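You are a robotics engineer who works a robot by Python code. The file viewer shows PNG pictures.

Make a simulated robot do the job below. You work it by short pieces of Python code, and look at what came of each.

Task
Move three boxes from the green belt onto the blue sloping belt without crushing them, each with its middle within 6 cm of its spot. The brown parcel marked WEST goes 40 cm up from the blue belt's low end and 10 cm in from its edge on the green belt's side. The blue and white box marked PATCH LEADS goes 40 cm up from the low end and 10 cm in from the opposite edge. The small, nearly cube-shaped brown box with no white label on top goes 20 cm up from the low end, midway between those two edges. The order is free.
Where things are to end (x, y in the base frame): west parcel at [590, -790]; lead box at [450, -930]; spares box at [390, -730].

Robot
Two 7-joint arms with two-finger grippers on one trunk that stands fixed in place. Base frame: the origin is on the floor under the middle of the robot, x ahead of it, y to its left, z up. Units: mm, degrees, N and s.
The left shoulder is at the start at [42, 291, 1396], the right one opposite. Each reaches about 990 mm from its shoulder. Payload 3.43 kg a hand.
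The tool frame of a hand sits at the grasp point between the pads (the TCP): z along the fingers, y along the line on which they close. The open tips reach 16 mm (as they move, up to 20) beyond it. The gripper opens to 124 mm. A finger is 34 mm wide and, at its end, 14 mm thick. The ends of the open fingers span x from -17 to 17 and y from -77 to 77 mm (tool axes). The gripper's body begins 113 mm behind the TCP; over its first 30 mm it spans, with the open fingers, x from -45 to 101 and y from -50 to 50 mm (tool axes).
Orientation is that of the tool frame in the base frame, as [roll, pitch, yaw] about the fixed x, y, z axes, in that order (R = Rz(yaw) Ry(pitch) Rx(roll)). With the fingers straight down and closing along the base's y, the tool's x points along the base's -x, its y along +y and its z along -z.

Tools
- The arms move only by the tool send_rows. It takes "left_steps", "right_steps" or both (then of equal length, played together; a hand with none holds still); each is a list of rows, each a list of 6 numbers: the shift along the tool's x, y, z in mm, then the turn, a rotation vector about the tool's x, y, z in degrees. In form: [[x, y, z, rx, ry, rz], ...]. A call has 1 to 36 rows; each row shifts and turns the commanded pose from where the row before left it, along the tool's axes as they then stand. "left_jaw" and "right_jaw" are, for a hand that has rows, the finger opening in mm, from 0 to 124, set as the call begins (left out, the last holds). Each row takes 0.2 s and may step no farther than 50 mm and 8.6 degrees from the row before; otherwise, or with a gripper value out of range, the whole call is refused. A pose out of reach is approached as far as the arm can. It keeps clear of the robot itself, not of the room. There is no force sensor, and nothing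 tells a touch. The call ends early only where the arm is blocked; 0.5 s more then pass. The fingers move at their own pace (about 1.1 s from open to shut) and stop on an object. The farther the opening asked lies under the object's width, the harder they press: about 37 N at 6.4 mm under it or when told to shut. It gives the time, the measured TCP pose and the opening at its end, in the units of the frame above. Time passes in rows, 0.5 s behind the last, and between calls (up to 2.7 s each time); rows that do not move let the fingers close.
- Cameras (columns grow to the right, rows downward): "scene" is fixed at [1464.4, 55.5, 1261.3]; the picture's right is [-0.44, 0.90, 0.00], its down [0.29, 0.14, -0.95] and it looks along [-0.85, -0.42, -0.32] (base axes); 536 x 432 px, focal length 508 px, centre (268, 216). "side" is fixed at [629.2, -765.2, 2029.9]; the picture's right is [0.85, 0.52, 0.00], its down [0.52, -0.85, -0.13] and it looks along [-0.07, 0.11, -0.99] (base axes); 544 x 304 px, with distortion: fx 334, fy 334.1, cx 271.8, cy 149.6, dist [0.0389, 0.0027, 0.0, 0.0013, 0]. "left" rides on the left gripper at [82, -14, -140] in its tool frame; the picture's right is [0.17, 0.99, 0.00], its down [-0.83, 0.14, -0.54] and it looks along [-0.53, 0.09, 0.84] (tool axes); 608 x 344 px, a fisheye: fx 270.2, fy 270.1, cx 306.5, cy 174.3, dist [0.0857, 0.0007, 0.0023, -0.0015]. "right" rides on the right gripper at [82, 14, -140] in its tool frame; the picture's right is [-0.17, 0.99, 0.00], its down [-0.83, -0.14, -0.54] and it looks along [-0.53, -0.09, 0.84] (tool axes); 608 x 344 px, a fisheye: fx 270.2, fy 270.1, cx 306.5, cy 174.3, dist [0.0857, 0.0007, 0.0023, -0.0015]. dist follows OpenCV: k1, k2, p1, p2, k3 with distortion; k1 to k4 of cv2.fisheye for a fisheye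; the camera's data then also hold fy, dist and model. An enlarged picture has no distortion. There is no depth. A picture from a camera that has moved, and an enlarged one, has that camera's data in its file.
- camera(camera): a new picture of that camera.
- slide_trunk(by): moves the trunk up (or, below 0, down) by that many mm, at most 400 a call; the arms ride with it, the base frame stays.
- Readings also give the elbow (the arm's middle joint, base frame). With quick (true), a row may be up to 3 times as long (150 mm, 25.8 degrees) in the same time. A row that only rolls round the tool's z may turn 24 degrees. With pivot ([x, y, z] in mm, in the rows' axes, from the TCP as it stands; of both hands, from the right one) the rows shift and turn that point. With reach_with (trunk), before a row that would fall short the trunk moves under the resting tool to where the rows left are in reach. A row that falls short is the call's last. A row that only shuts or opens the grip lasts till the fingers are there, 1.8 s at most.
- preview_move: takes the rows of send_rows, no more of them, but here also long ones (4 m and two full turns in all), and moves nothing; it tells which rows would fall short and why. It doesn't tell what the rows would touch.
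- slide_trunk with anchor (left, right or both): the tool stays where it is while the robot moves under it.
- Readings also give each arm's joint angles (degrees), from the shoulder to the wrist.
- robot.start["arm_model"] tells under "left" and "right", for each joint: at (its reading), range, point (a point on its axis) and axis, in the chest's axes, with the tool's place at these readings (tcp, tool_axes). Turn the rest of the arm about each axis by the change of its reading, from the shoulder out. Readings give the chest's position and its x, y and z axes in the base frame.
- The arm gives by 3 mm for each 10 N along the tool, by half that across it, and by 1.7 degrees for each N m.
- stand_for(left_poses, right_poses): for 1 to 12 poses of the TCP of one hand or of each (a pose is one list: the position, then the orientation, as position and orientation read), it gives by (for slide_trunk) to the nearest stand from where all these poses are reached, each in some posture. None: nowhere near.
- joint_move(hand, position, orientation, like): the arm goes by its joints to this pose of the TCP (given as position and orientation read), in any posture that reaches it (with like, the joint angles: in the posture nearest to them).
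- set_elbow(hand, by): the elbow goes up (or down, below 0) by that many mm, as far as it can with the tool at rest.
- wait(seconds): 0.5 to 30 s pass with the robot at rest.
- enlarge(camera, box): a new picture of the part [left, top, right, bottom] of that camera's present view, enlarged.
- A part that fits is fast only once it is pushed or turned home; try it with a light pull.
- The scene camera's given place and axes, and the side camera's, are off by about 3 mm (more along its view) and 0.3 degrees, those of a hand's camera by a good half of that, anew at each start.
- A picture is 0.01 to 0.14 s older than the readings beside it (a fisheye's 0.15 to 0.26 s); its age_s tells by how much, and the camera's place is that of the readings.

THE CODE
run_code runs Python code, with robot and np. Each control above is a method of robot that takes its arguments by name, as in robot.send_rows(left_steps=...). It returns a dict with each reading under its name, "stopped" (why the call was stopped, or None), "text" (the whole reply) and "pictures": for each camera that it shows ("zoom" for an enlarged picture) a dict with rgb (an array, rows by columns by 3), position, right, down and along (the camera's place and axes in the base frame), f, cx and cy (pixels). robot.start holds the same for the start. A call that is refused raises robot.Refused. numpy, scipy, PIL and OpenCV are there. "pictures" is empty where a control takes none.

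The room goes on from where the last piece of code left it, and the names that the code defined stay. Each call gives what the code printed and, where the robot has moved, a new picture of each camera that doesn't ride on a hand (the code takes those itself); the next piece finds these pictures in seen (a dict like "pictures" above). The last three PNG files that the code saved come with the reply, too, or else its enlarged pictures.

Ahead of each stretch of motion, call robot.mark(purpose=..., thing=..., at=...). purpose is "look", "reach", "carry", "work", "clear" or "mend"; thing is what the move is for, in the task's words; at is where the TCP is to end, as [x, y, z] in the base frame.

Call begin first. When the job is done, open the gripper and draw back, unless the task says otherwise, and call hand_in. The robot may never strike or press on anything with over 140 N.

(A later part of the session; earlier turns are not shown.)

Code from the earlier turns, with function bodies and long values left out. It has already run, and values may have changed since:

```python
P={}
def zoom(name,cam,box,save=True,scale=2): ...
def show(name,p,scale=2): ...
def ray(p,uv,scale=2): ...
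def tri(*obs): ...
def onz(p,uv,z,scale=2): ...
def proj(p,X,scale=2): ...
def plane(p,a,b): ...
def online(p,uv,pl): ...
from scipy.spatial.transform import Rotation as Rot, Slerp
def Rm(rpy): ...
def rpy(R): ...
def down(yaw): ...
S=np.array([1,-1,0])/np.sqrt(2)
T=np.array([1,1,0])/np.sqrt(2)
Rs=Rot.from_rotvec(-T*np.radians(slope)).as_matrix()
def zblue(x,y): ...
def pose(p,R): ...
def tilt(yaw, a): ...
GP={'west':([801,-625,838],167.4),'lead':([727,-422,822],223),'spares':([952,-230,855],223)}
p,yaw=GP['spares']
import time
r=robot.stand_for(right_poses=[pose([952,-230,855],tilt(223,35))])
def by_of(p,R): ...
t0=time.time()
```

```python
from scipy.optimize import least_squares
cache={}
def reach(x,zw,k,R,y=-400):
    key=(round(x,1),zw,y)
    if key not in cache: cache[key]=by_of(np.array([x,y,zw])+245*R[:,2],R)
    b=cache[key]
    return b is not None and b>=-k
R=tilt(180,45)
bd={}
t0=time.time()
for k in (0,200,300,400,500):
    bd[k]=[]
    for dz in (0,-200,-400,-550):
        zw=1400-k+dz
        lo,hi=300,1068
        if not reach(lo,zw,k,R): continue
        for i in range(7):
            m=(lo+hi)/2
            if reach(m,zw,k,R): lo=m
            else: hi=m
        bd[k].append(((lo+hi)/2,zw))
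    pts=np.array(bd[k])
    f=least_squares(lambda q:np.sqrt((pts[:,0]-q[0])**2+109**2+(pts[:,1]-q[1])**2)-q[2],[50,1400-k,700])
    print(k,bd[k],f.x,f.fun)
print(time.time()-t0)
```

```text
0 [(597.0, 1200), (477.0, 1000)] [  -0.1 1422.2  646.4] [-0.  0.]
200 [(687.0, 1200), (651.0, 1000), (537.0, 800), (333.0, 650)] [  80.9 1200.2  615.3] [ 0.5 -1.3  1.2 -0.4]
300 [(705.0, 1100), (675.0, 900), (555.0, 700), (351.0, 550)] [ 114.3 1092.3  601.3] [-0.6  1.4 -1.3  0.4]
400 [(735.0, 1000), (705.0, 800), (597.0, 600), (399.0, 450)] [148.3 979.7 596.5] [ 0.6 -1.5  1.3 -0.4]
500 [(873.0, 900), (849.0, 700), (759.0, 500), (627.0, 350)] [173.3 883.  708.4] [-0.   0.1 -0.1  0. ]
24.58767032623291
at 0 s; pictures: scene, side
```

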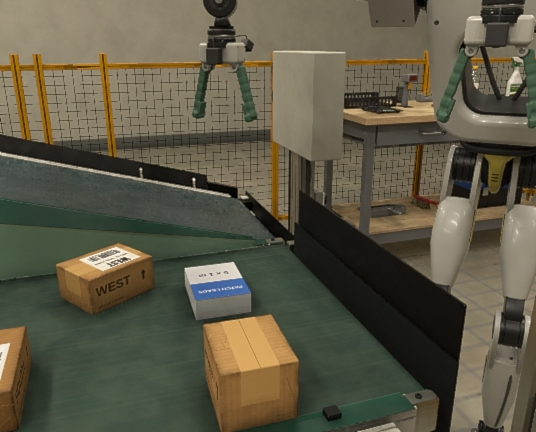

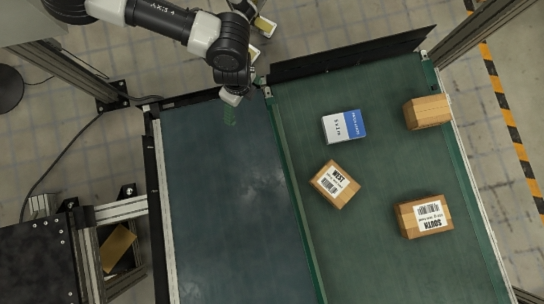

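```python
AM=robot.start['arm_model']
def fk(q,chest,side='right',full=False):
    m=AM[side]; Rr=np.eye(3); t=np.zeros(3); pts=[];axs=[]
    for i in range(7):
        p=np.array(m['point'][i]); a=np.array(m['axis'][i]); a=a/np.linalg.norm(a)
        pts.append(Rr@p+t); axs.append(Rr@a)
        Ri=Rot.from_rotvec(a*np.radians(q[i]-m['at'][i])).as_matrix()
        t=Rr@(p-Ri@p)+t; Rr=Rr@Ri
    tcp=Rr@np.array(m['tcp'])+t; Rt=Rr@np.array(m['tool_axes']).T
    cp,cR=chest
    if full: return cR@tcp+cp, cR@Rt, np.array([cR@p+cp for p in pts]), np.array([cR@a for a in axs])
    return cR@tcp+cp, cR@Rt
def chest_of(r): return np.array(r['chest position']),np.array(r['chest axes']).T
def chest_k(k):
    pit=16.7+13*k/400
    Rc=Rot.from_euler('y',pit,degrees=True).as_matrix()
    sh=np.array([42+0.265*k,0,1396-k*1.01])
    return sh-Rc@np.array([20,0,0]),Rc
q0=np.array(AM['right']['at']); print(fk(q0,chest_of(robot.start),full=True))
lim=np.array(AM['right']['range'])
def ik(p,R,chest,qi,w=0.02,elbow=None):
    def f(q):
        t,Rt,pts,_=fk(q,chest,full=True)
        e=[t-p,Rot.from_matrix(Rt@R.T).as_rotvec()*300,w*(q-qi)]
        if elbow is not None: e.append([0.02*(pts[3][2]-elbow)])
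        return np.concatenate(e)
    s=least_squares(f,np.clip(qi,lim[:,0]+.1,lim[:,1]-.1),bounds=(lim[:,0],lim[:,1]))
    t,Rt,pts,_=fk(s.x,chest,full=True)
    return s.x,round(float(np.linalg.norm(s.fun[:6])),1),pts[3]
for k in (350,400):
    ch=chest_k(k); print('k',k)
    print('start',*ik(np.array([421.6,-586,1105]),down(180),ch,q0))
    qn=np.array([30,60,0,70,-60,30,90.])
    for a in (0,10,20):
        print('lead',a,*ik(np.array([727,-422,825]),tilt(223,a),ch,qn,elbow=1200))
        for yaw in (223,180,135):
            print('    put',yaw,*ik(np.array([450,-930,925]),Rs@tilt(yaw,a),ch,qn,elbow=1200))
    for a in (15,25,35):
        print('west',a,*ik(np.array([801,-625,840]),tilt(167.4,a),ch,qn,elbow=1200))
        for yaw in (167,135):
            print('    put',yaw,*ik(np.array([590,-790,940]),Rs@tilt(yaw,a),ch,qn,elbow=1200))
    for a in (40,45,50):
        print('spares',a,*ik(np.array([952,-230,855]),tilt(223,a),ch,qn,elbow=1200))
        for yaw in (223,180,160,135):
            print('    put',yaw,*ik(np.array([390,-730,905]),Rs@tilt(yaw,a),ch,qn,elbow=1200))
```

```text
(array([ 421.9, -586. , 1104.7]), array([[-1.,  0., -0.],
       [ 0.,  1.,  0.],
       [ 0.,  0., -1.]]), array([[  41.7, -216.5, 1396.5],
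       [  41.7, -291.5, 1396.5],
       [  67.2, -398.9, 1430.2],
       [ 157.4, -644.7, 1501.1],
       [ 413.6, -569.8, 1427.8],
       [ 422. , -586.1, 1349.6],
       [ 422. , -586. , 1294.7]]), array([[ 0. , -1. ,  0. ],
       [-0.8, -0. ,  0.6],
       [ 0.2, -0.9,  0.3],
       [ 0.2,  0.3,  0.9],
       [ 0.4, -0.9,  0.2],
       [ 0.9,  0.5, -0. ],
       [-0. ,  0. , -1. ]]))
k 350
start [ 34.3 147.   -4.1  96.6 -84.   56.7  95.2] 12.7 [ 132.  -502.4 1365.5]
lead 0 [ 140.7   33.8 -118.9   64.4  -84.    23.6   74.1] 0.0 [ 450.4 -481.6 1157. ]
    put 223 [ 11.4 121.  -16.9  51.1 -62.3  40.6  25. ] 0.0 [ 218.9 -625.5 1216. ]
    put 180 [ 10.2 119.1 -10.9  48.  -67.9  37.3  63.3] 0.0 [ 220.8 -630.  1206. ]
    put 135 [  8.6 117.5  -4.9  45.1 -72.6  34.  104.2] 0.0 [ 223.3 -633.5 1197.2]
lead 10 [ 137.6   44.6 -107.3   74.1  -80.6   16.6   77. ] 0.0 [ 416.4 -539.4 1132.1]
    put 223 [ 14.6 120.3 -26.3  49.5 -50.2  53.9  29.2] 0.0 [ 205.3 -630.2 1212.8]
    put 180 [ 32.5 114.4 -20.5  57.8 -63.5  30.3  64.8] 0.0 [ 153.4 -645.9 1193.3]
    put 135 [ 38.8 113.1 -19.6  65.5 -66.9  15.7 112.7] 0.0 [ 138.2 -649.  1187. ]
lead 20 [ 138.5   53.2 -107.9   83.4  -69.9   16.4   80.3] 0.0 [ 377.  -581.  1121.9]
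    put 223 [ 17.5 118.1 -34.4  46.8 -34.5  65.4  37.3] 0.0 [ 191.  -638.9 1200.1]
    put 180 [ 51.3 115.6 -39.8  67.3 -49.   31.5  71.3] 0.0 [  99.  -646.8 1188.2]
    put 135 [ 56.5 116.7 -39.4  81.  -52.7   7.9 121.2] 0.0 [  82.8 -643.8 1190.5]
west 15 [ 136.2   33.9 -131.5   28.6  -71.2   32.4  102. ] 0.1 [ 457.7 -485.6 1125.5]
    put 167 [ 22.6 113.5   4.9  81.5 -65.1  10.1 103.2] 0.0 [ 181.4 -642.8 1194.6]
    put 135 [ 16.4 114.3  12.2  83.9 -70.4   1.4 138.4] 0.0 [ 199.  -638.8 1197.3]
west 25 [ 134.    51.2 -104.    54.4  -70.4    2.2  106.6] 0.0 [ 392.1 -571.3 1107.7]
    put 167 [ 41.7 112.9 -16.1  92.  -51.5   5.1 106.5] 0.0 [ 131.2 -648.8 1187.6]
    put 135 [ 29.1 112.4  -0.7  95.5 -63.3 -10.1 143.4] 0.0 [ 164.4 -646.7 1189.6]
west 35 [ 136.2   60.3 -108.2   72.2  -58.5   -5.2  114.1] 0.0 [ 344.1 -610.2 1100.5]
    put 167 [-32.1  81.9  87.5  95.2 -69.7 -15.1  90.5] 0.0 [ 116.3 -676.4 1030.2]
    put 135 [ 16.7  88.3  36.5 101.  -81.1 -36.6 133.9] 0.2 [ 161.6 -676.1 1044.7]
spares 40 [ 128.4   18.  -111.    36.3  -44.7   31.9   83.5] 0.1 [ 506.  -381.2 1098.2]
    put 223 [ 77.2 129.6 -68.5  99.4 -30.4  48.1  45.6] 0.0 [ -25.7 -606.4 1196.8]
    put 180 [-66.   44.2 102.7 121.7 -44.3   8.2  79.4] 0.0 [-118.2 -581.6 1067.6]
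    put 160 [-66.   43.5 102.4 131.4 -44.2 -11.2 101.1] 0.0 [-121.6 -578.6 1067.7]
    put 135 [-66.   53.4 107.8 139.6 -65.4 -33.7 140.9] 0.0 [ -69.  -618.  1066.9]
spares 45 [ 127.8   23.9 -109.6   46.   -37.2   27.3   87.5] 0.0 [ 495.4 -419.2 1093.5]
    put 223 [-66.   60.7 108.9  91.  -73.1  39.9  24.8] 0.0 [ -25.6 -641.5 1064.3]
    put 180 [-66.   41.5  97.9 121.9 -35.5   9.7  76.9] 0.0 [-131.1 -570.  1065.9]
    put 160 [-66.   40.3  96.8 132.4 -33.8 -12.4  96. ] 0.0 [-136.9 -564.4 1065.6]
    put 135 [-66.   50.1 102.2 141.4 -54.7 -40.1 134.6] 0.0 [ -86.9 -606.3 1065.1]
spares 50 [ 127.8   28.  -112.3   53.   -27.6   25.    92.3] 0.0 [ 485.4 -445.5 1090. ]
    put 223 [-66.   60.2 105.8  88.8 -69.5  45.4  23.3] 0.0 [ -28.3 -640.4 1062.9]
    put 180 [-66.   39.5  93.  121.7 -26.9  11.5  74.6] 0.0 [-140.6 -560.8 1063.8]
    put 160 [-66.   37.9  90.7 132.9 -23.1 -12.8  90.3] 0.0 [-148.4 -552.7 1063.1]
    put 135 [-66.   46.7  94.7 142.6 -39.4 -45.9 123.6] 0.0 [-104.8 -593.1 1062.2]
k 400
start [ 41.3 147.   -4.2  97.1 -84.   56.9  95.4] 49.9 [ 114.7 -502.5 1313.3]
lead 0 [ 150.5   33.  -125.6   67.7  -84.    30.1   75.2] 0.0 [ 447.1 -478.6 1148.2]
    put 223 [ 14.8 128.5 -29.8  52.8 -52.4  52.   31.8] 0.0 [ 233.2 -602.1 1204.2]
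    put 180 [ 13.7 126.3 -23.6  49.  -60.8  49.4  67.8] 0.0 [ 236.2 -608.6 1193.1]
    put 135 [ 12.1 124.5 -17.5  45.  -67.8  46.6 106.8] 0.0 [ 240.7 -613.7 1182.6]
lead 10 [ 148.9   44.  -115.4   76.9  -80.3   23.2   79.1] 0.0 [ 413.8 -537.4 1124.9]
    put 223 [ 18.3 126.5 -36.8  50.8 -39.3  62.4  37.6] 0.0 [ 215.5 -611.8 1196. ]
    put 180 [ 32.  121.9 -26.7  57.3 -58.6  40.6  68.3] 0.0 [ 168.9 -625.3 1183.9]
    put 135 [ 37.7 120.4 -22.6  64.3 -64.6  24.8 114. ] 0.0 [ 151.9 -629.1 1178.3]
lead 20 [ 151.5   52.5 -117.2   86.1  -69.2   22.3   83.4] 0.0 [ 373.9 -579.  1114.7]
    put 223 [ 21.5 122.6 -41.4  46.5 -26.1  71.7  44.6] 0.0 [ 198.8 -626.6 1176. ]
    put 180 [ 48.1 121.9 -40.   66.4 -45.3  39.2  74.8] 0.0 [ 112.5 -628.4 1176.2]
    put 135 [ 53.2 123.2 -37.5  80.  -51.1  15.2 123.1] 0.0 [  93.7 -623.5 1180.5]
west 15 [ 144.5   34.4 -135.6   32.3  -74.1   34.6  102.1] 0.1 [ 457.3 -489.9 1109.5]
    put 167 [ 28.2 120.8  -1.4  80.8 -63.1  18.1 104.5] 0.0 [ 185.2 -621.8 1187.5]
    put 135 [ 23.6 121.2   5.1  83.2 -69.1   9.1 138.8] 0.0 [ 201.1 -618.7 1189.1]
west 25 [ 146.2   50.8 -115.3   57.6  -71.1    8.3  110.1] 0.0 [ 391.7 -571.  1098.1]
    put 167 [ 43.1 120.7 -17.6  91.6 -49.2  12.3 109.3] 0.0 [ 134.3 -626.9 1181.9]
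    put 135 [ 34.4 120.2  -5.2  95.3 -61.5  -2.5 144.9] 0.0 [ 164.4 -625.1 1184.8]
west 35 [ 151.7   59.3 -121.7   75.   -59.1    0.2  118.4] 0.0 [ 343.5 -607.9 1094. ]
    put 167 [-10.7  84.2  79.8  92.6 -81.7 -16.4  90. ] 0.1 [ 147.6 -677.   982.6]
    put 135 [ 41.8 120.8 -15.4 104.9 -52.9 -14.6 148.6] 0.0 [ 138.4 -626.  1183.8]
spares 40 [128.6  10.9 -75.2  12.7 -71.6  11.8  50.9] 0.1 [ 525.8 -333.  1059.5]
    put 223 [ 73.1 135.2 -65.1  98.8 -24.9  54.3  50.5] 0.0 [ -15.5 -582.7 1184.9]
    put 180 [-66.   43.2 112.5 120.9 -50.5  13.4  82.2] 0.0 [-109.7 -576.  1030.1]
    put 160 [-66.   42.3 113.4 130.9 -51.3  -4.6 105.3] 0.0 [-114.2 -571.7 1031. ]
    put 135 [-66.   52.8 120.8 139.6 -73.9 -24.7 144.6] 0.0 [ -60.1 -614.  1029.3]
spares 45 [ 137.2   25.7 -116.8   52.8  -34.2   29.4   95.4] 0.0 [ 494.9 -432.1 1085.9]
    put 223 [ 73.5 134.6 -69.6  97.2 -15.9  58.2  53.8] 0.0 [ -16.2 -585.9 1179.5]
    put 180 [-66.   40.1 107.6 121.5 -41.3  14.6  80.6] 0.0 [-124.4 -562.1 1028.9]
    put 160 [-66.   38.6 107.9 132.4 -41.1  -6.3 101.5] 0.0 [-131.4 -554.8 1029.8]
    put 135 [-66.   49.2 115.9 142.  -65.3 -31.  141.2] 0.0 [ -78.7 -601.3 1028.7]
spares 50 [ 137.4   29.4 -119.5   58.9  -24.8   26.4   99.8] 0.0 [ 485.2 -455.3 1083.3]
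    put 223 [ 74.2 133.6 -74.2  95.3  -6.   61.7  58.1] 0.0 [ -15.9 -591.  1171.4]
    put 180 [-66.   37.6 102.5 121.7 -32.3  15.9  78.8] 0.0 [-135.5 -550.7 1027.3]
    put 160 [-66.   35.6 101.9 133.3 -30.7  -7.6  96.9] 0.0 [-144.6 -540.3 1027.9]
    put 135 [-66.   45.7 109.8 143.8 -54.2 -37.5 134.9] 0.0 [ -96.7 -587.6 1027.3]
at 0 s; pictures: none, as the robot has not moved
```

```python
# fast FK / Jacobian IK
def mk(side):
    m=AM[side]
    return np.array(m['point'],float),np.array([np.array(a)/np.linalg.norm(a) for a in m['axis']]),np.array(m['at'],float),np.array(m['tcp'],float),Rot.from_matrix(np.array(m['tool_axes']).T).as_matrix()
MP={s:mk(s) for s in('left','right')}
def rodr(a,t):
    K=np.array([[0,-a[2],a[1]],[a[2],0,-a[0]],[-a[1],a[0],0]]);return np.eye(3)+np.sin(t)*K+(1-np.cos(t))*K@K
def fkf(q,ch,side='right'):
    p0,a0,at,tcp,Rt=MP[side]; Rr=ch[1].copy(); t=ch[0].astype(float).copy(); pts=np.zeros((7,3));axs=np.zeros((7,3))
    for i in range(7):
        pts[i]=Rr@p0[i]+t; axs[i]=Rr@a0[i]
        Ri=rodr(a0[i],np.radians(q[i]-at[i])); t=Rr@(p0[i]-Ri@p0[i])+t; Rr=Rr@Ri
    return Rr@tcp+t,Rr@Rt,pts,axs
def ikf(p,R,ch,q,it=40,side='right',lam=8):
    L=np.array(AM[side]['range']); q=np.array(q,float)
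    for _ in range(it):
        t,Rt,pts,axs=fkf(q,ch,side)
        e=np.concatenate([p-t,300*Rot.from_matrix(R@Rt.T).as_rotvec()])
        if np.linalg.norm(e)<0.3: break
        J=np.vstack([np.cross(axs,t-pts).T,300*axs.T])
        free=np.ones(7,bool)
        for _ in range(3):
            Jf=J*free
            dq=np.degrees(Jf.T@np.linalg.solve(Jf@Jf.T+lam**2*np.eye(6),e))
            bad=((q<=L[:,0]+1e-6)&(dq<0))|((q>=L[:,1]-1e-6)&(dq>0))
            if not bad.any(): break
            free&=~bad
        dq*=min(1,25/np.abs(dq).max())
        q=np.clip(q+dq,L[:,0],L[:,1])
    t,Rt,pts,axs=fkf(q,ch,side)
    e=np.concatenate([p-t,300*Rot.from_matrix(R@Rt.T).as_rotvec()])
    return q,np.linalg.norm(e),pts
def swivel(pts):
    s,e,w=pts[1],pts[3],pts[5]; d=(w-s)/np.linalg.norm(w-s)
    up=np.array([0,0,1.])-d*d[2]; up/=np.linalg.norm(up); out=np.cross(d,up)
    v=e-s; return np.degrees(np.arctan2(v@out,v@up))
rng=np.random.default_rng(0)
def allsol(p,R,ch,n=120):
    out=[]
    for i in range(n):
        q,e,pts=ikf(np.array(p,float),R,ch,rng.uniform(lim[:,0],lim[:,1]))
        if e<1: out.append((swivel(pts),q,pts[3]))
    return out
def summ(name,p,R,ch,n=120):
    so=allsol(p,R,ch,n); print(name,len(so))
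    for br in (0,1):
        ss=sorted([s for s in so if (s[1][1]>90)==br],key=lambda s:s[0])
        last=-999
        for i,s in enumerate(ss):
            if s[0]-last>25 or i==len(ss)-1:
                print('    br',br+1,'sw %4.0f'%s[0],s[1].round(0),s[2].round(0)); last=s[0]
ch=chest_k(360)
t0=time.time()
summ('lead',[727,-422,825],tilt(223,15),ch)
summ('lead put223',[450,-930,925],Rs@tilt(223,15),ch)
summ('lead put180',[450,-930,925],Rs@tilt(180,15),ch)
summ('lead put135',[450,-930,925],Rs@tilt(135,15),ch)
summ('west',[801,-625,840],tilt(167.4,25),ch)
summ('west put',[590,-790,940],Rs@tilt(150,25),ch)
summ('spares',[952,-230,855],tilt(223,47),ch)
summ('spares put223',[390,-730,905],Rs@tilt(223,47),ch)
summ('spares put180',[390,-730,905],Rs@tilt(180,47),ch)
print(time.time()-t0)
```

```text
code14:29: RuntimeWarning: divide by zero encountered in scalar divide
  dq*=min(1,25/np.abs(dq).max())
lead 54
    br 1 sw  -49 [141.  -9. 112.  78.  83.  12. 162.] [ 496. -260. 1172.]
    br 1 sw  -20 [157.   1. 142.  85.  51.  30. 147.] [ 453. -316. 1253.]
    br 1 sw   43 [ 159.   40. -147.   86.  -47.   32.   94.] [ 385. -527. 1211.]
    br 1 sw   68 [ 139.   49. -107.   79.  -77.   17.   79.] [ 397. -562. 1121.]
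    br 1 sw   76 [132.  50. -93.  77. -84.  11.  76.] [ 403. -564. 1094.]
    br 2 sw   30 [-15. 147.  16.  88. -28.  36. 104.] [ 386. -493. 1248.]
    br 2 sw   56 [-30. 134.  54.  83. -64.  25.  85.] [ 390. -552. 1163.]
    br 2 sw   76 [-48. 130.  87.  77. -84.  11.  76.] [ 403. -564. 1094.]
lead put223 41
    br 1 sw   95 [169.  72. 139.  12.  77.  77. 136.] [ 220. -663. 1095.]
    br 1 sw  136 [ 125.   72.   39.   12.  -77. -115.  -44.] [ 234. -663. 1068.]
    br 2 sw  -94 [-31. 118.  -7.   4. -76.  90.  -3.] [ 307. -632. 1096.]
    br 2 sw  -41 [-17. 118.  -3.  14. -77.  73.  -3.] [ 287. -632. 1133.]
    br 2 sw   -5 [ -7. 117.  -4.  23. -74.  64.   2.] [ 262. -636. 1154.]
    br 2 sw   21 [  8. 117. -16.  37. -63.  60.  15.] [ 225. -637. 1178.]
    br 2 sw  126 [ -53.  107. -147.   10.  -77. -112.  -44.] [ 229. -664. 1074.]
    br 2 sw  141 [-27. 105. -11.   3.  76.  92. 135.] [ 234. -664. 1061.]
lead put180 36
    br 1 sw  -20 [170.  45.  94.  58.  70.  23. 157.] [ 292. -588. 1225.]
    br 1 sw  -20 [170.  45.  94.  58.  70.  23. 157.] [ 292. -588. 1224.]
    br 2 sw  -37 [-22. 133. -98.  50.  84.   7. 167.] [ 318. -595. 1188.]
    br 2 sw   -9 [ -1. 135. -78.  63.  55.  33. 146.] [ 265. -585. 1248.]
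    br 2 sw   18 [ 22. 132. -59.  71.   6.  44. 112.] [ 181. -595. 1266.]
    br 2 sw   47 [ 40. 119. -35.  65. -48.  36.  74.] [ 128. -636. 1205.]
    br 2 sw   72 [ 47. 105.  -9.  53. -79.  14.  52.] [ 137. -664. 1132.]
    br 2 sw   79 [ 46. 102.  -0.  50. -84.   7.  48.] [ 144. -668. 1117.]
lead put135 66
    br 1 sw -175 [  67.   53.   45.   80.   25. -115.  -39.] [ 289. -612.  881.]
    br 1 sw  -63 [ 144.   37.   75.   66.   83.   -8. -151.] [ 394. -547. 1164.]
    br 1 sw  -25 [ 170.   35.   99.   76.   50.   19. -172.] [ 327. -536. 1264.]
    br 2 sw  -64 [ -37.  143. -106.   66.   84.   -9. -151.] [ 395. -548. 1160.]
    br 2 sw  -26 [ -10.  145.  -82.   76.   51.   18. -171.] [ 328. -535. 1262.]
    br 2 sw   14 [ 20. 138. -56.  81.  -3.  29. 155.] [ 195. -569. 1294.]
    br 2 sw   39 [ 37. 126. -41.  78. -38.  23. 132.] [ 129. -614. 1243.]
    br 2 sw   65 [ 53. 112. -27.  72. -66.   9. 114.] [ 108. -652. 1166.]
    br 2 sw   89 [ 69. 100. -19.  66. -84. -10. 103.] [ 123. -672. 1096.]
west 72
    br 1 sw -177 [  90.   25.    2.   61.   55. -107.  -59.] [ 457. -457.  894.]
    br 1 sw  -67 [ 128.    7.   85.   50.   81.  -13. -133.] [ 510. -372. 1095.]
    br 1 sw  -36 [ 143.   10.  120.   60.   58.   16. -153.] [ 486. -383. 1172.]
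    br 1 sw   41 [ 153.   45. -147.   64.  -48.   22.  126.] [ 387. -551. 1171.]
    br 1 sw   67 [ 135.   51. -103.   55.  -72.    1.  106.] [ 393. -572. 1101.]
    br 1 sw   88 [120.  50. -67.  48. -83. -19.  95.] [ 405. -568. 1052.]
    br 2 sw   18 [-20. 147.   0.  69. -16.  31. 151.] [ 401. -500. 1222.]
    br 2 sw   45 [-29. 134.  39.  62. -52.  19. 123.] [ 387. -556. 1161.]
    br 2 sw   73 [-50. 128.  88.  52. -76.  -4. 102.] [ 396. -573. 1085.]
    br 2 sw   87 [-59. 129. 111.  48. -83. -18.  96.] [ 404. -569. 1055.]
west put 55
    br 1 sw -176 [  71.   37.   34.   99.   21. -114.  -35.] [ 356. -537.  831.]
    br 1 sw  -73 [ 136.   12.   77.   90.   84.  -20. -164.] [ 487. -405. 1150.]
    br 1 sw  -49 [ 153.   11.   95.   94.   64.   -6. -172.] [ 446. -399. 1239.]
    br 2 sw   16 [ 16. 147. -40.  99.  -4.  10. 153.] [ 229. -519. 1330.]
    br 2 sw   65 [ 38. 113. -10.  95. -57.  -3. 126.] [ 143. -646. 1184.]
    br 2 sw   96 [ 17.  93.  38.  90. -83. -20. 115.] [ 170. -674. 1068.]
    br 2 sw   97 [  6.  93.  50.  90. -84. -20. 114.] [ 173. -674. 1064.]
spares 51
    br 1 sw -176 [ 99.   1.  30.  39. -58. -75.  -1.] [ 509. -317.  933.]
    br 1 sw -149 [ 97.  -8.  39.  52. -26. -87. -36.] [ 503. -254.  913.]
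    br 1 sw -123 [ 104.  -13.   40.   47.   45.  -84. -101.] [ 512. -228.  963.]
    br 1 sw  -24 [ 129.   -3.  118.   29.   69.  -15. -159.] [ 519. -297. 1089.]
    br 1 sw   42 [ 138.   22. -141.   55.   -6.   31.  116.] [ 488. -418. 1131.]
    br 1 sw   68 [125.  26. -98.  47. -44.  22.  80.] [ 495. -432. 1070.]
    br 1 sw   94 [114.  20. -51.  32. -67.  -6.  48.] [ 508. -400. 1021.]
    br 1 sw  177 [100.   4.  26.  37. -62. -71.   4.] [ 510. -329.  939.]
spares put223 56
    br 1 sw   89 [-66.  61. 110.  90. -74.  42.  24.] [ -24. -641. 1056.]
    br 1 sw   97 [-55.  63. 108.  87. -84.  37.  20.] [ -10. -648. 1025.]
    br 2 sw   -0 [ 15. 132. -90.  87.  84.  37.  98.] [ 191. -600. 1258.]
    br 2 sw   40 [ 58. 133. -80.  97.  19.  55.  68.] [  24. -594. 1244.]
    br 2 sw   66 [ 87. 127. -71.  95. -37.  53.  40.] [ -36. -616. 1149.]
    br 2 sw   92 [118. 118. -71.  89. -78.  40.  22.] [ -19. -644. 1043.]
    br 2 sw   97 [125. 117. -72.  87. -84.  37.  20.] [ -10. -648. 1025.]
spares put180 54
    br 1 sw   85 [-66.  40.  98. 122. -33.  11.  77.] [-135. -564. 1058.]
    br 1 sw  111 [-37.  44.  99. 120. -63.   6.  71.] [ -97. -581.  931.]
    br 1 sw  130 [-16.  47.  99. 119. -84.   1.  68.] [ -34. -592.  862.]
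    br 2 sw  -14 [  8. 140. -97. 119.  84.   1. 101.] [ 230. -564. 1289.]
    br 2 sw   15 [ 37. 142. -93. 121.  53.   8.  96.] [  92. -552. 1313.]
    br 2 sw   48 [ 74. 143. -88. 122.  12.  13.  87.] [ -65. -549. 1236.]
    br 2 sw   97 [127. 138. -81. 121. -47.   9.  74.] [-126. -571.  998.]
    br 2 sw  124 [158. 134. -81. 119. -78.   3.  68.] [ -55. -589.  880.]
    br 2 sw  129 [164. 134. -81. 119. -84.   1.  68.] [ -36. -592.  864.]
21.103135585784912
at 0 s; pictures: none, as the robot has not moved
```

```python
zoom('r_a','right',[280,165,430,290]);
zoom('l_a','left',[5,100,150,215]);
zoom('s_cab','side',[0,0,200,120]);
for k in ('r_a','l_a'): print({a:b for a,b in P[k].items() if a!='rgb'})
```

```text
{'position': array([ 339.9, -571.8, 1244.8]), 'right': array([ 0.2,  1. , -0. ]), 'down': array([ 0.8, -0.1,  0.5]), 'along': array([ 0.5, -0.1, -0.8]), 'f': 997.0, 'cx': 102.7, 'cy': 85.1, 'age_s': 0.19}
{'position': array([ 432.1,  -18. , 1282.5]), 'right': array([-0.2,  1. ,  0. ]), 'down': array([0.8, 0.1, 0.5]), 'along': array([ 0.5,  0.1, -0.8]), 'f': 576.6, 'cx': 972.6, 'cy': 359.5, 'age_s': 0.175}
at 0 s; pictures: r_a.png, l_a.png, s_cab.png
```

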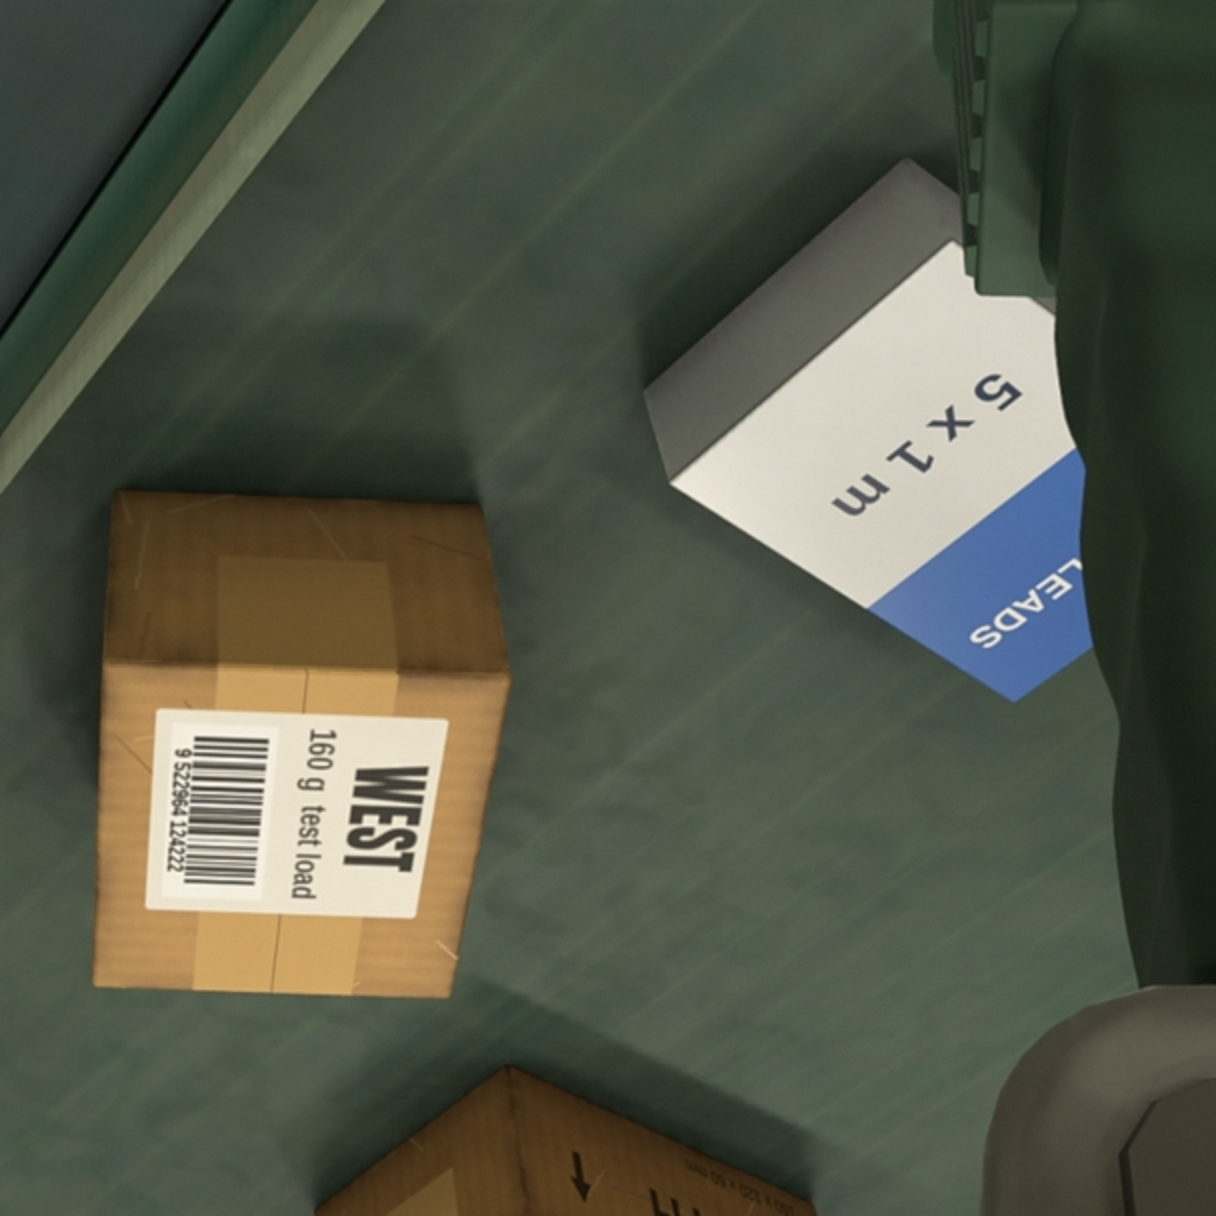

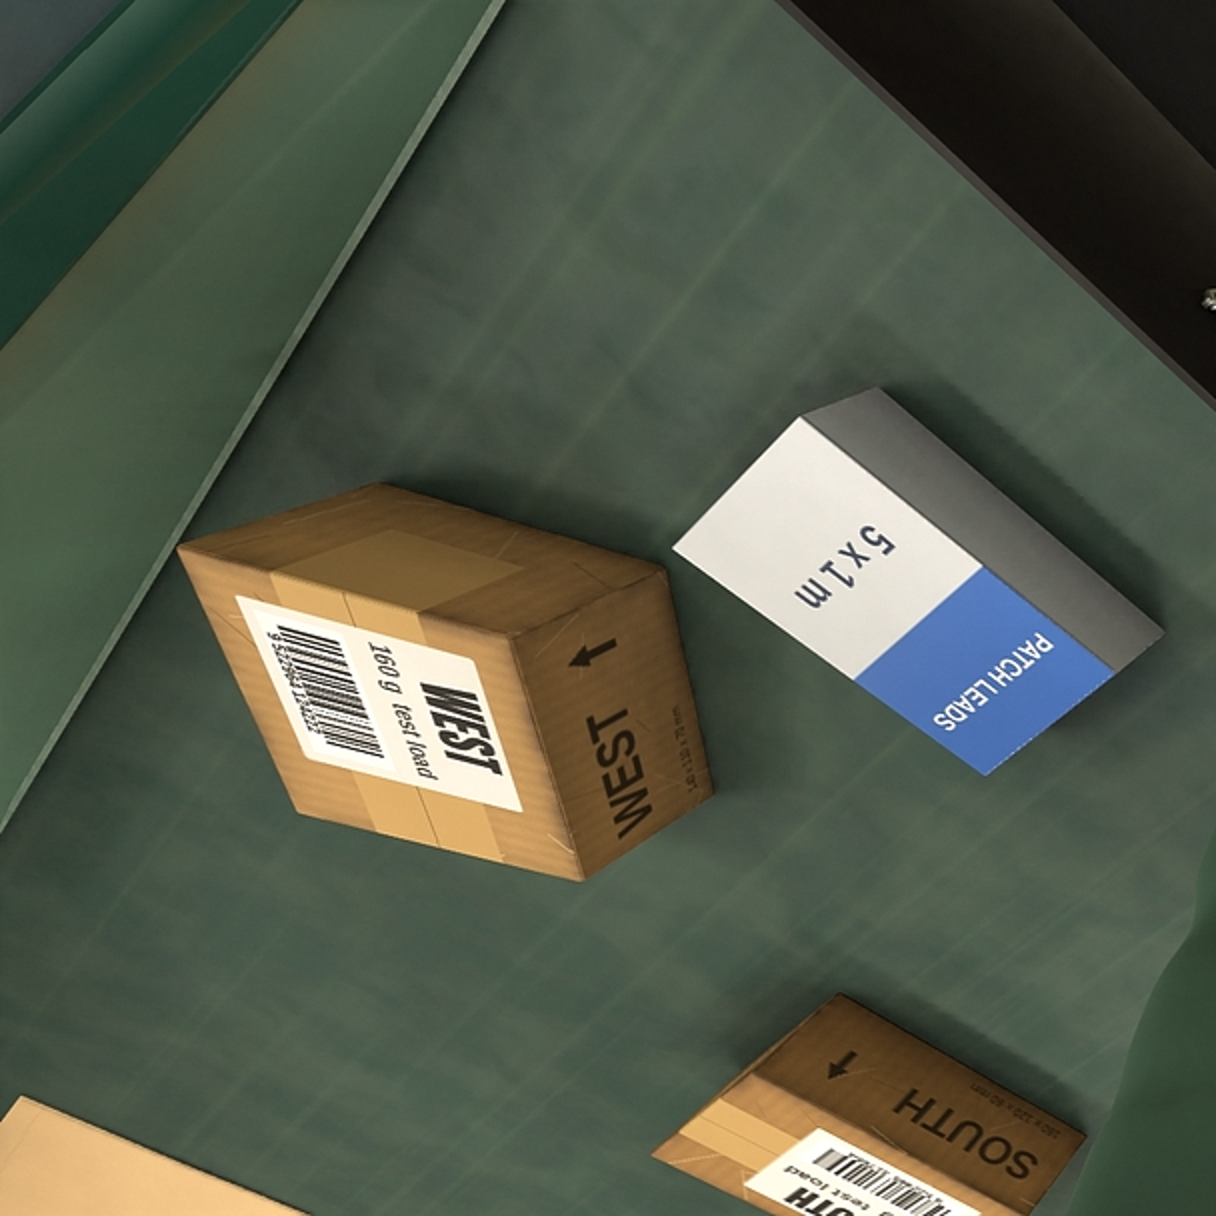

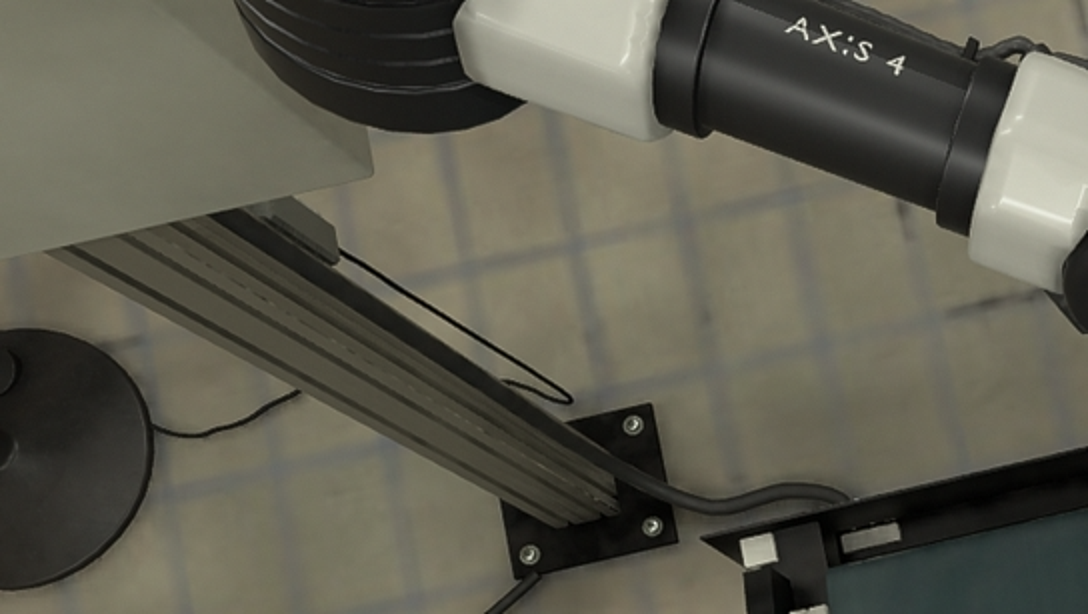

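```python
print('cab corner',tri(('s_cab',(373,174)),('sc0',(624,321))))
o,d=ray('s_cab',(0,260)); X=tri(('s_cab',(373,174)),('sc0',(624,321)))[0]; print(onz('s_cab',(0,260),X[2]), onz('sc0',(546,283),X[2]), onz('sc0',(685,317),X[2]))
# observations: (box, corner idx, top?, picture, uv)
OBS=[]
def add(b,pic,cam,lst):
    for i,top,uv in lst: OBS.append((b,i,top,pic,cam,uv))
add('west','s_west','side',[(0,1,(500,48)),(1,1,(802,333)),(2,1,(586,569)),(3,1,(279,281))])
add('west','c_west','scene',[(0,1,(979,236)),(1,1,(385,470)),(2,1,(76,317)),(3,1,(664,112)),(0,0,(1003,535)),(1,0,(424,795)),(2,0,(119,622))])
add('west','r_a','right',[(0,1,(511,674)),(1,1,(450,998)),(2,1,(92,987)),(3,1,(102,664)),(0,0,(482,504)),(3,0,(114,490))])
add('west','l_a','left',[(0,1,(511,638)),(1,1,(584,883)),(2,1,(297,812)),(3,1,(176,548)),(0,0,(667,567)),(3,0,(377,481)),(1,0,(715,794))])
add('lead','s_lead','side',[(0,1,(280,196)),(1,1,(718,106)),(2,1,(795,416)),(3,1,(353,509)),(3,0,(331,526)),(0,0,(260,225))])
add('lead','c_lead','scene',[(0,1,(682,186)),(1,1,(868,514)),(2,1,(275,598)),(3,1,(155,251)),(2,0,(285,809)),(1,0,(872,720))])
add('lead','r_a','right',[(0,1,(951,240)),(2,1,(1014,703)),(3,1,(670,483)),(0,0,(907,157)),(3,0,(643,393))])
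add('lead','l_a','left',[(0,1,(800,417)),(1,1,(1114,673)),(2,1,(986,776)),(3,1,(671,548)),(0,0,(877,387)),(1,0,(1165,633))])
add('spares','s_spares','side',[(0,1,(331,167)),(1,1,(718,90)),(2,1,(805,409)),(3,1,(415,489)),(0,0,(217,247)),(3,0,(299,543))])
add('spares','c_spares','scene',[(0,1,(647,64)),(1,1,(835,382)),(2,1,(297,480)),(3,1,(184,133))])
SG=[(-1,1),(1,1),(1,-1),(-1,-1)]
def corner(bp,zb,i,top):
    x,y,th,L,W,H=bp; c,s=np.cos(np.radians(th)),np.sin(np.radians(th))
    a,b=SG[i][0]*L/2,SG[i][1]*W/2
    return np.array([x+c*a-s*b,y+s*a+c*b,zb+H*top])
def corr(p,cp):
    p=P[p] if isinstance(p,str) else p
    Rc=np.array([p['right'],p['down'],p['along']]).T
    R2=Rc@Rot.from_rotvec(np.radians(cp[3:])).as_matrix()
    q=dict(p); q['position']=p['position']+Rc@cp[:3]; q['right'],q['down'],q['along']=R2.T
    return q
cams=['scene','side','right','left']; names=['west','lead','spares']
x0=np.concatenate([[801,-625,-12.6,140,110,70],[727,-422,43,140,100,40],[952,-230,43,120,100,90],[798],np.zeros(24)])
def resid(x):
    r=[]
    for b,i,top,pic,cam,uv in OBS:
        bp=x[6*names.index(b):][:6]; cp=x[19+6*cams.index(cam):][:6]
        q=corr(pic,cp); X=corner(bp,x[18],i,top)
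        r+=list((proj(q,X)-np.array(uv))/(2.5))
    for j,c in enumerate(cams):
        cp=x[19+6*j:][:6]; k=1 if j<2 else 0.6
        r+=list(cp[:3]/(np.array([3,3,5])*k))+list(cp[3:]/(0.3*k))
    r+=list((x[3:6]-[139.6,109.6,70])/0.5)
    return np.array(r)
fit=least_squares(resid,x0); XB=fit.x
print(XB[:18].reshape(3,6),XB[18]); print(np.round(XB[19:].reshape(4,6)*[1,1,1,10,10,10],1)); print(np.sqrt(np.mean(fit.fun**2)))
cov=np.linalg.inv(fit.jac.T@fit.jac); print(np.sqrt(np.diag(cov))[:19])
```

```text
cab corner (array([-325.9, -649.2,  835. ]), [9.2, 9.2])
[-512.1 -852.   835. ] [-644.8 -960.   835. ] [-432.6 -553.4  835. ]
[[ 807.1 -625.8  -12.4  139.4  109.7   68.9]
 [ 732.6 -423.4   43.3  140.    99.8   39. ]
 [ 958.4 -229.3   43.   119.1   99.4   89.2]] 797.5602495113252
[[-0.6  0.6 -1.3 -2.1 -3.9  0.2]
 [ 0.8  1.2 -6.4  0.3  0.7 -0.4]
 [ 0.2 -0.3 -0.5  0.5  0.  -0.1]
 [ 0.3 -0.7  0.7 -0.1  0.1  1.9]]
0.4819159636673748
[1.8 1.6 0.2 0.4 0.3 0.3 1.7 1.5 0.1 0.5 0.4 0.3 2.  1.5 0.2 0.6 0.5 0.7 2.1]
at 0 s; pictures: none, as the robot has not moved
```

```python
CP={c:XB[19+6*j:][:6] for j,c in enumerate(cams)}
def C(name):
    cam={'s':'side','c':'scene','r':'right','l':'left'}[name[0]] if name!='sc0' else 'scene'
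    return corr(name,CP[cam])
pl=plane(C('c_blue'),(0,279),(797,423))
far=[online(C('s_blue'),uv,pl) for uv in [(342,150),(367,380),(393,612)]]
print('far',[(round(x@S),round(x@T),round(x[2],1)) for x in far])
print('far r0',[(round(x@S),round(x@T),round(x[2],1)) for x in [online(C('r0'),uv,pl) for uv in [(218,0),(150,160),(88,340)]]])
pl=plane(C('c_blue'),(0,427),(872,560))
print('near',[(round(x@S),round(x@T),round(x[2],1)) for x in [online(C('s_blue'),uv,pl) for uv in [(612,113),(742,612)]]])
pl=plane(C('c_blue2'),(440,315),(757,650))
print('low end',[(round(x@S),round(x@T),round(x[2],1)) for x in [online(C('s_blue'),uv,pl) for uv in [(345,128),(490,95)]]])
pl=plane(C('c_blue2'),(499,229),(930,632))
print('low wall',[(round(x@S),round(x@T),round(x[2],1)) for x in [online(C('s_cab'),uv,pl) for uv in [(702,537),(1085,448)]]])

state={'p':np.array(robot.start['right_position']),'R':Rm(robot.start['right_orientation']),'q':q0,'ch':chest_of(robot.start)}
def upd(r):
    state['p']=np.array(r['right_position']);state['R']=Rm(r['right_orientation']);state['q']=np.array(r['right_joint angles']);state['ch']=chest_of(r);state['r']=r
    print(r['text'])
def dense(wps,blend=60,n=400):
    # polyline through waypoints with rounded corners; orientation slerped alongside
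    ps=np.array([w[0] for w in wps],float); Rs_=Rot.from_matrix(np.array([w[1] for w in wps]))
    seg=[max(np.linalg.norm(ps[i+1]-ps[i]),np.degrees((Rs_[i].inv()*Rs_[i+1]).magnitude())*50/8.6,1e-3) for i in range(len(ps)-1)]
    u=np.concatenate([[0],np.cumsum(seg)]); uu=np.linspace(0,u[-1],n)
    pp=np.array([np.interp(uu,u,ps[:,k]) for k in range(3)]).T
    qq=Slerp(u,Rs_)(np.clip(uu,0,u[-1])).as_quat()
    for i in range(1,n):
        if qq[i]@qq[i-1]<0: qq[i]*=-1
    h=int(blend/(u[-1]/n)); P2=pp.copy(); Q2=qq.copy()
    for i in range(n):
        k=min(h,i,n-1-i)
        P2[i]=pp[i-k:i+k+1].mean(0); Q2[i]=qq[i-k:i+k+1].mean(0)
    return P2,Rot.from_quat(Q2)
def plan(wps,vmax=42,blend=50,v0=12,v1=10,acc=12,start=None):
    st=start or (state['p'],state['R'])
    pp,rr=dense([st]+list(wps),blend)
    ds=np.maximum(np.linalg.norm(np.diff(pp,axis=0),axis=1),np.degrees((rr[:-1].inv()*rr[1:]).magnitude())*50/8.6)
    s=np.concatenate([[0],np.cumsum(ds+1e-9)]); L=s[-1]
    for n in range(1,80):
        v=np.array([min(vmax,v0+acc*i,v1+acc*(n-1-i)) for i in range(n)],float)
        if v.sum()>=L: break
    ss=np.cumsum(v)*L/v.sum(); sl=Slerp(s,rr)
    return [st]+[(np.array([np.interp(x,s,pp[:,k]) for k in range(3)]),sl(min(x,L)).as_matrix()) for x in ss]
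def rows(path):
    out=[]
    for (p0,R0),(p1,R1) in zip(path[:-1],path[1:]):
        out.append([float(x) for x in list(R0.T@(p1-p0))+list(Rot.from_matrix(R0.T@R1).as_rotvec(degrees=True))])
    return out
def sim(path,q=None,ch=None,every=3):
    q=state['q'] if q is None else q; ch=ch or state['ch']
    for i,(p,R) in enumerate(path):
        q,e,pts=ikf(p,R,ch,q)
        if i%every==0 or i==len(path)-1: print(i,p.round(0),q.round(0),'err %.1f'%e,'elbow',pts[3].round(0))
    return q
LEAD=np.array([732.6,-423.4,828]); RL=tilt(223.3,12)
hov=LEAD-RL[:,2]*170
path=plan([(hov,RL)])
print(hov,len(path)); print(robot.preview_move(right_steps=rows(path))['text'])
q=sim(path)
for k in range(0,401,50):
    q,e,pts=ikf(hov,RL,chest_k(k),q); print(k,q.round(0),round(e,1),pts[3])
```

```text
far [(624, -440, np.float64(792.9)), (967, -442, np.float64(889.2)), (1246, -442, np.float64(967.5))]
far r0 [(775, -445, np.float64(834.2)), (908, -438, np.float64(873.4)), (1086, -444, np.float64(922.0))]
near [(668, -35, np.float64(811.0)), (1334, -36, np.float64(998.4))]
low end [(584, -435, np.float64(768.8)), (586, -208, np.float64(771.2))]
low wall [(545, -525, np.float64(783.0)), (546, -232, np.float64(784.9))]
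[ 706.9 -447.6  994.3] 12
right hand would fall short: row 11 (row 11: joint 1, 2 at its end (1 is at the shoulder); short by 9.0 mm and 1.0 degrees; another posture of the arm reaches the last pose; with reach_with the robot looks for a place from which the rows are in reach)
0 [ 422. -586. 1105.] [-20. 111.  25. 104. -73.  13. 117.] err 0.0 elbow [ 157. -645. 1501.]
3 [ 481. -557. 1082.] [-32. 119.  29.  98. -62.  15. 113.] err 0.0 elbow [ 212. -619. 1511.]
6 [ 584. -507. 1042.] [-47. 133.  34.  84. -48.  21. 102.] err 0.0 elbow [ 299. -562. 1494.]
9 [ 681. -460. 1004.] [-60. 146.  35.  62. -38.  31.  91.] err 0.0 elbow [ 368. -491. 1448.]
11 [ 707. -448.  994.] [-66. 147.  45.  54. -44.  30.  81.] err 5.8 elbow [ 377. -482. 1417.]
0 [-66. 147.  45.  54. -44.  30.  80.] 5.5 [ 377.3 -481.3 1416.2]
50 [-58. 145.  45.  60. -49.  30.  80.] 0.1 [ 380.  -492.4 1400.8]
100 [-50. 143.  46.  65. -54.  30.  81.] 0.1 [ 376.3 -506.4 1383.9]
150 [-42. 141.  46.  69. -58.  31.  80.] 0.1 [ 372.5 -515.4 1363.5]
200 [-35. 140.  46.  72. -63.  33.  80.] 0.1 [ 369.3 -519.8 1340.6]
250 [-27. 140.  46.  73. -68.  35.  78.] 0.1 [ 367.2 -519.5 1316. ]
300 [-21. 141.  45.  72. -73.  39.  76.] 0.1 [ 366.8 -514.3 1290.6]
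350 [-14. 143.  44.  70. -78.  43.  73.] 0.1 [ 368.4 -503.2 1264.9]
400 [ -8. 147.  41.  65. -84.  48.  67.] 0.2 [ 373.  -484.1 1239.2]
at 0 s; pictures: scene, side
```

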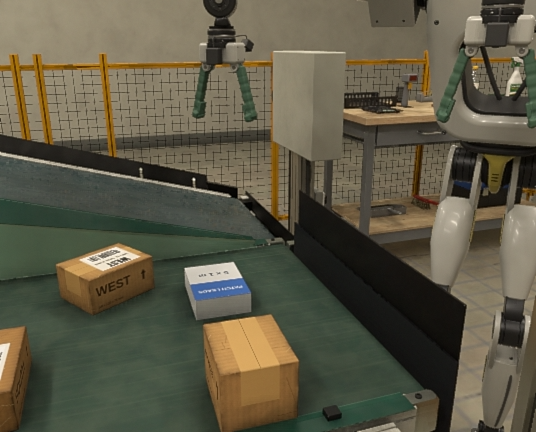

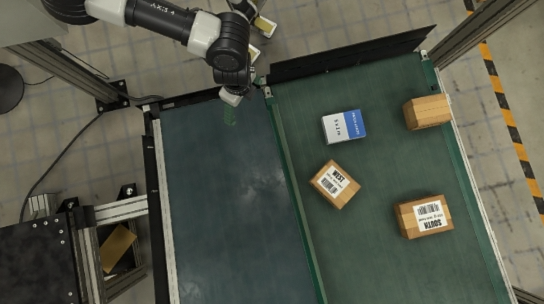

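```python
LEAD=np.array([732.6,-423.4,828]); RL=tilt(223.3,18)
hov=LEAD-RL[:,2]*170
path=plan([(hov,RL)])
print(hov,len(path)); print(robot.preview_move(right_steps=rows(path))['text'])
q=sim(path)
for k in range(0,371,74):
    q,e,pts=ikf(hov,RL,chest_k(k),q); print(k,q.round(0),round(e,1),pts[3])
ch=chest_k(370)
q=sim(plan([(LEAD,RL)],start=(hov,RL)),q,ch)
# left arm riding
ql=np.array(AM['left']['at'])
for k in range(0,371,74):
    ql,e,pts=ikf(np.array([512.8,-4.5,1143.8-k]),down(180),chest_k(k),ql,side='left'); print('L',k,ql.round(0),round(e,1),pts[3])
print(onz('l0',(893,350),600),onz('l0',(893,350),800),onz('l0',(1057,262),800))
```

```text
[ 694.4 -459.4  989.7] 12
every row is in reach
0 [ 422. -586. 1105.] [-20. 111.  25. 104. -73.  13. 117.] err 0.0 elbow [ 157. -645. 1501.]
3 [ 478. -560. 1081.] [-31. 118.  28.  99. -61.  14. 112.] err 0.0 elbow [ 202. -625. 1506.]
6 [ 577. -514. 1039.] [-46. 128.  33.  87. -45.  18. 101.] err 0.0 elbow [ 279. -582. 1490.]
9 [ 669. -471. 1000.] [-59. 139.  36.  69. -33.  27.  91.] err 0.0 elbow [ 343. -527. 1447.]
11 [ 694. -459.  990.] [-63. 143.  37.  62. -30.  30.  88.] err 0.3 elbow [ 359. -509. 1430.]
0 [-63. 143.  37.  62. -30.  30.  88.] 0.0 [ 359.2 -508.5 1429.9]
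74 [-49. 139.  36.  72. -36.  30.  88.] 0.0 [ 351.1 -530.4 1410.5]
148 [-36. 136.  35.  78. -43.  31.  87.] 0.0 [ 340.6 -543.2 1381.4]
222 [-24. 136.  34.  82. -50.  35.  87.] 0.3 [ 330.8 -547.8 1345.6]
296 [-13. 136.  33.  82. -57.  40.  85.] 0.3 [ 324.1 -543.7 1306.2]
370 [ -3. 139.  32.  80. -63.  47.  82.] 0.0 [ 322.  -529.1 1265.7]
0 [ 694. -459.  990.] [ -3. 139.  32.  80. -63.  47.  82.] err 0.0 elbow [ 322. -529. 1266.]
3 [ 710. -445.  925.] [ -9. 137.  35.  84. -58.  39.  87.] err 0.0 elbow [ 341. -542. 1236.]
6 [ 730. -425.  837.] [-20. 136.  37.  86. -50.  31.  91.] err 0.0 elbow [ 374. -544. 1196.]
7 [ 733. -423.  828.] [-21. 136.  37.  86. -49.  31.  91.] err 0.1 elbow [ 378. -544. 1192.]
L 0 [121.  -0. -98.  82. -84.  15. 172.] 0.2 [ 416.2  258.  1485.7]
L 74 [123.   0. -98.  84. -84.  16. 172.] 12.6 [ 435.6  259.3 1412.4]
L 148 [126.   0. -98.  85. -84.  18. 172.] 24.9 [ 454.9  260.5 1339. ]
L 222 [129.   0. -97.  87. -84.  19. 172.] 37.3 [ 474.3  261.4 1265.4]
L 296 [131.   0. -97.  88. -84.  20. 172.] 49.5 [ 493.8  262.1 1191.6]
L 370 [134.   0. -97.  90. -84.  21. 172.] 61.8 [ 513.2  262.5 1117.6]
[790.  500.3 600. ] [685.1 348.4 800. ] [535.4 515.6 800. ]
at 0 s; pictures: scene, side
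```

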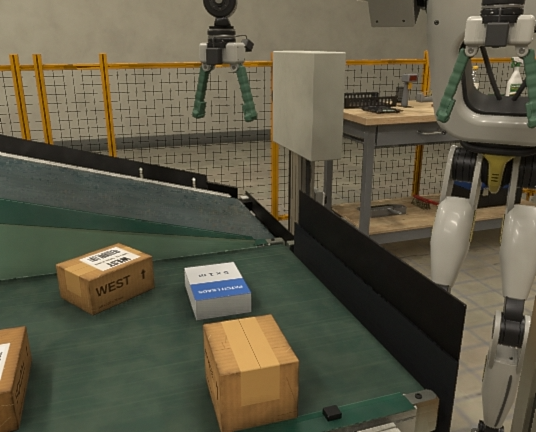

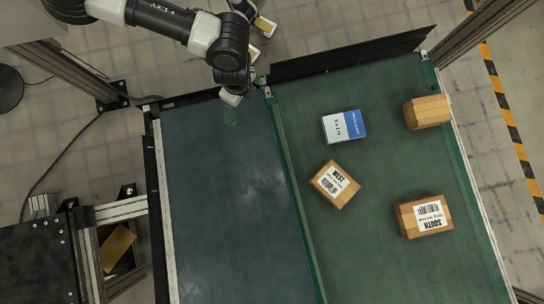

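```python
zoom('r_b1','right',[20,0,220,200],save=False)
zoom('r_b2','right',[200,0,420,200],save=False)
zoom('r_b3','right',[20,150,220,344],save=False)
robot.mark(purpose='reach',thing='blue and white box marked PATCH LEADS',at=[733,-423,828])
r=robot.send_rows(right_steps=rows(path),right_jaw=124); upd(r)
show('r1',robot.camera(camera='right')['pictures']['right'])
```

```text
time: 2.7
left_position: [512.9, -4.6, 1143.9]
left_orientation: [179.9, -0.1, -179.9]
left_width: 124.0
left_joint angles: [120.9, -0.2, -98.3, 82.2, -83.7, 15.2, 172.2]
left_elbow: [415.0, 262.3, 1487.7]
right_position: [695.7, -459.2, 988.8]
right_orientation: [179.9, 18.1, -136.7]
right_width: 124.4
right_joint angles: [-62.5, 143.0, 36.0, 61.9, -28.7, 30.7, 88.3]
right_elbow: [360.1, -504.3, 1430.0]
right joints allow a turn about the tool's z of: [90.0, -270.0]
trunk travel left (down, up): [-542.0, 49.0]
chest position: [22.6, -0.6, 1402.3]
chest axes: [[0.9578, 0.0001, -0.2875], [-0.0001, 1.0, 0.0001], [0.2875, -0.0001, 0.9578]]
at 3 s; pictures: scene, side, r1.png
```

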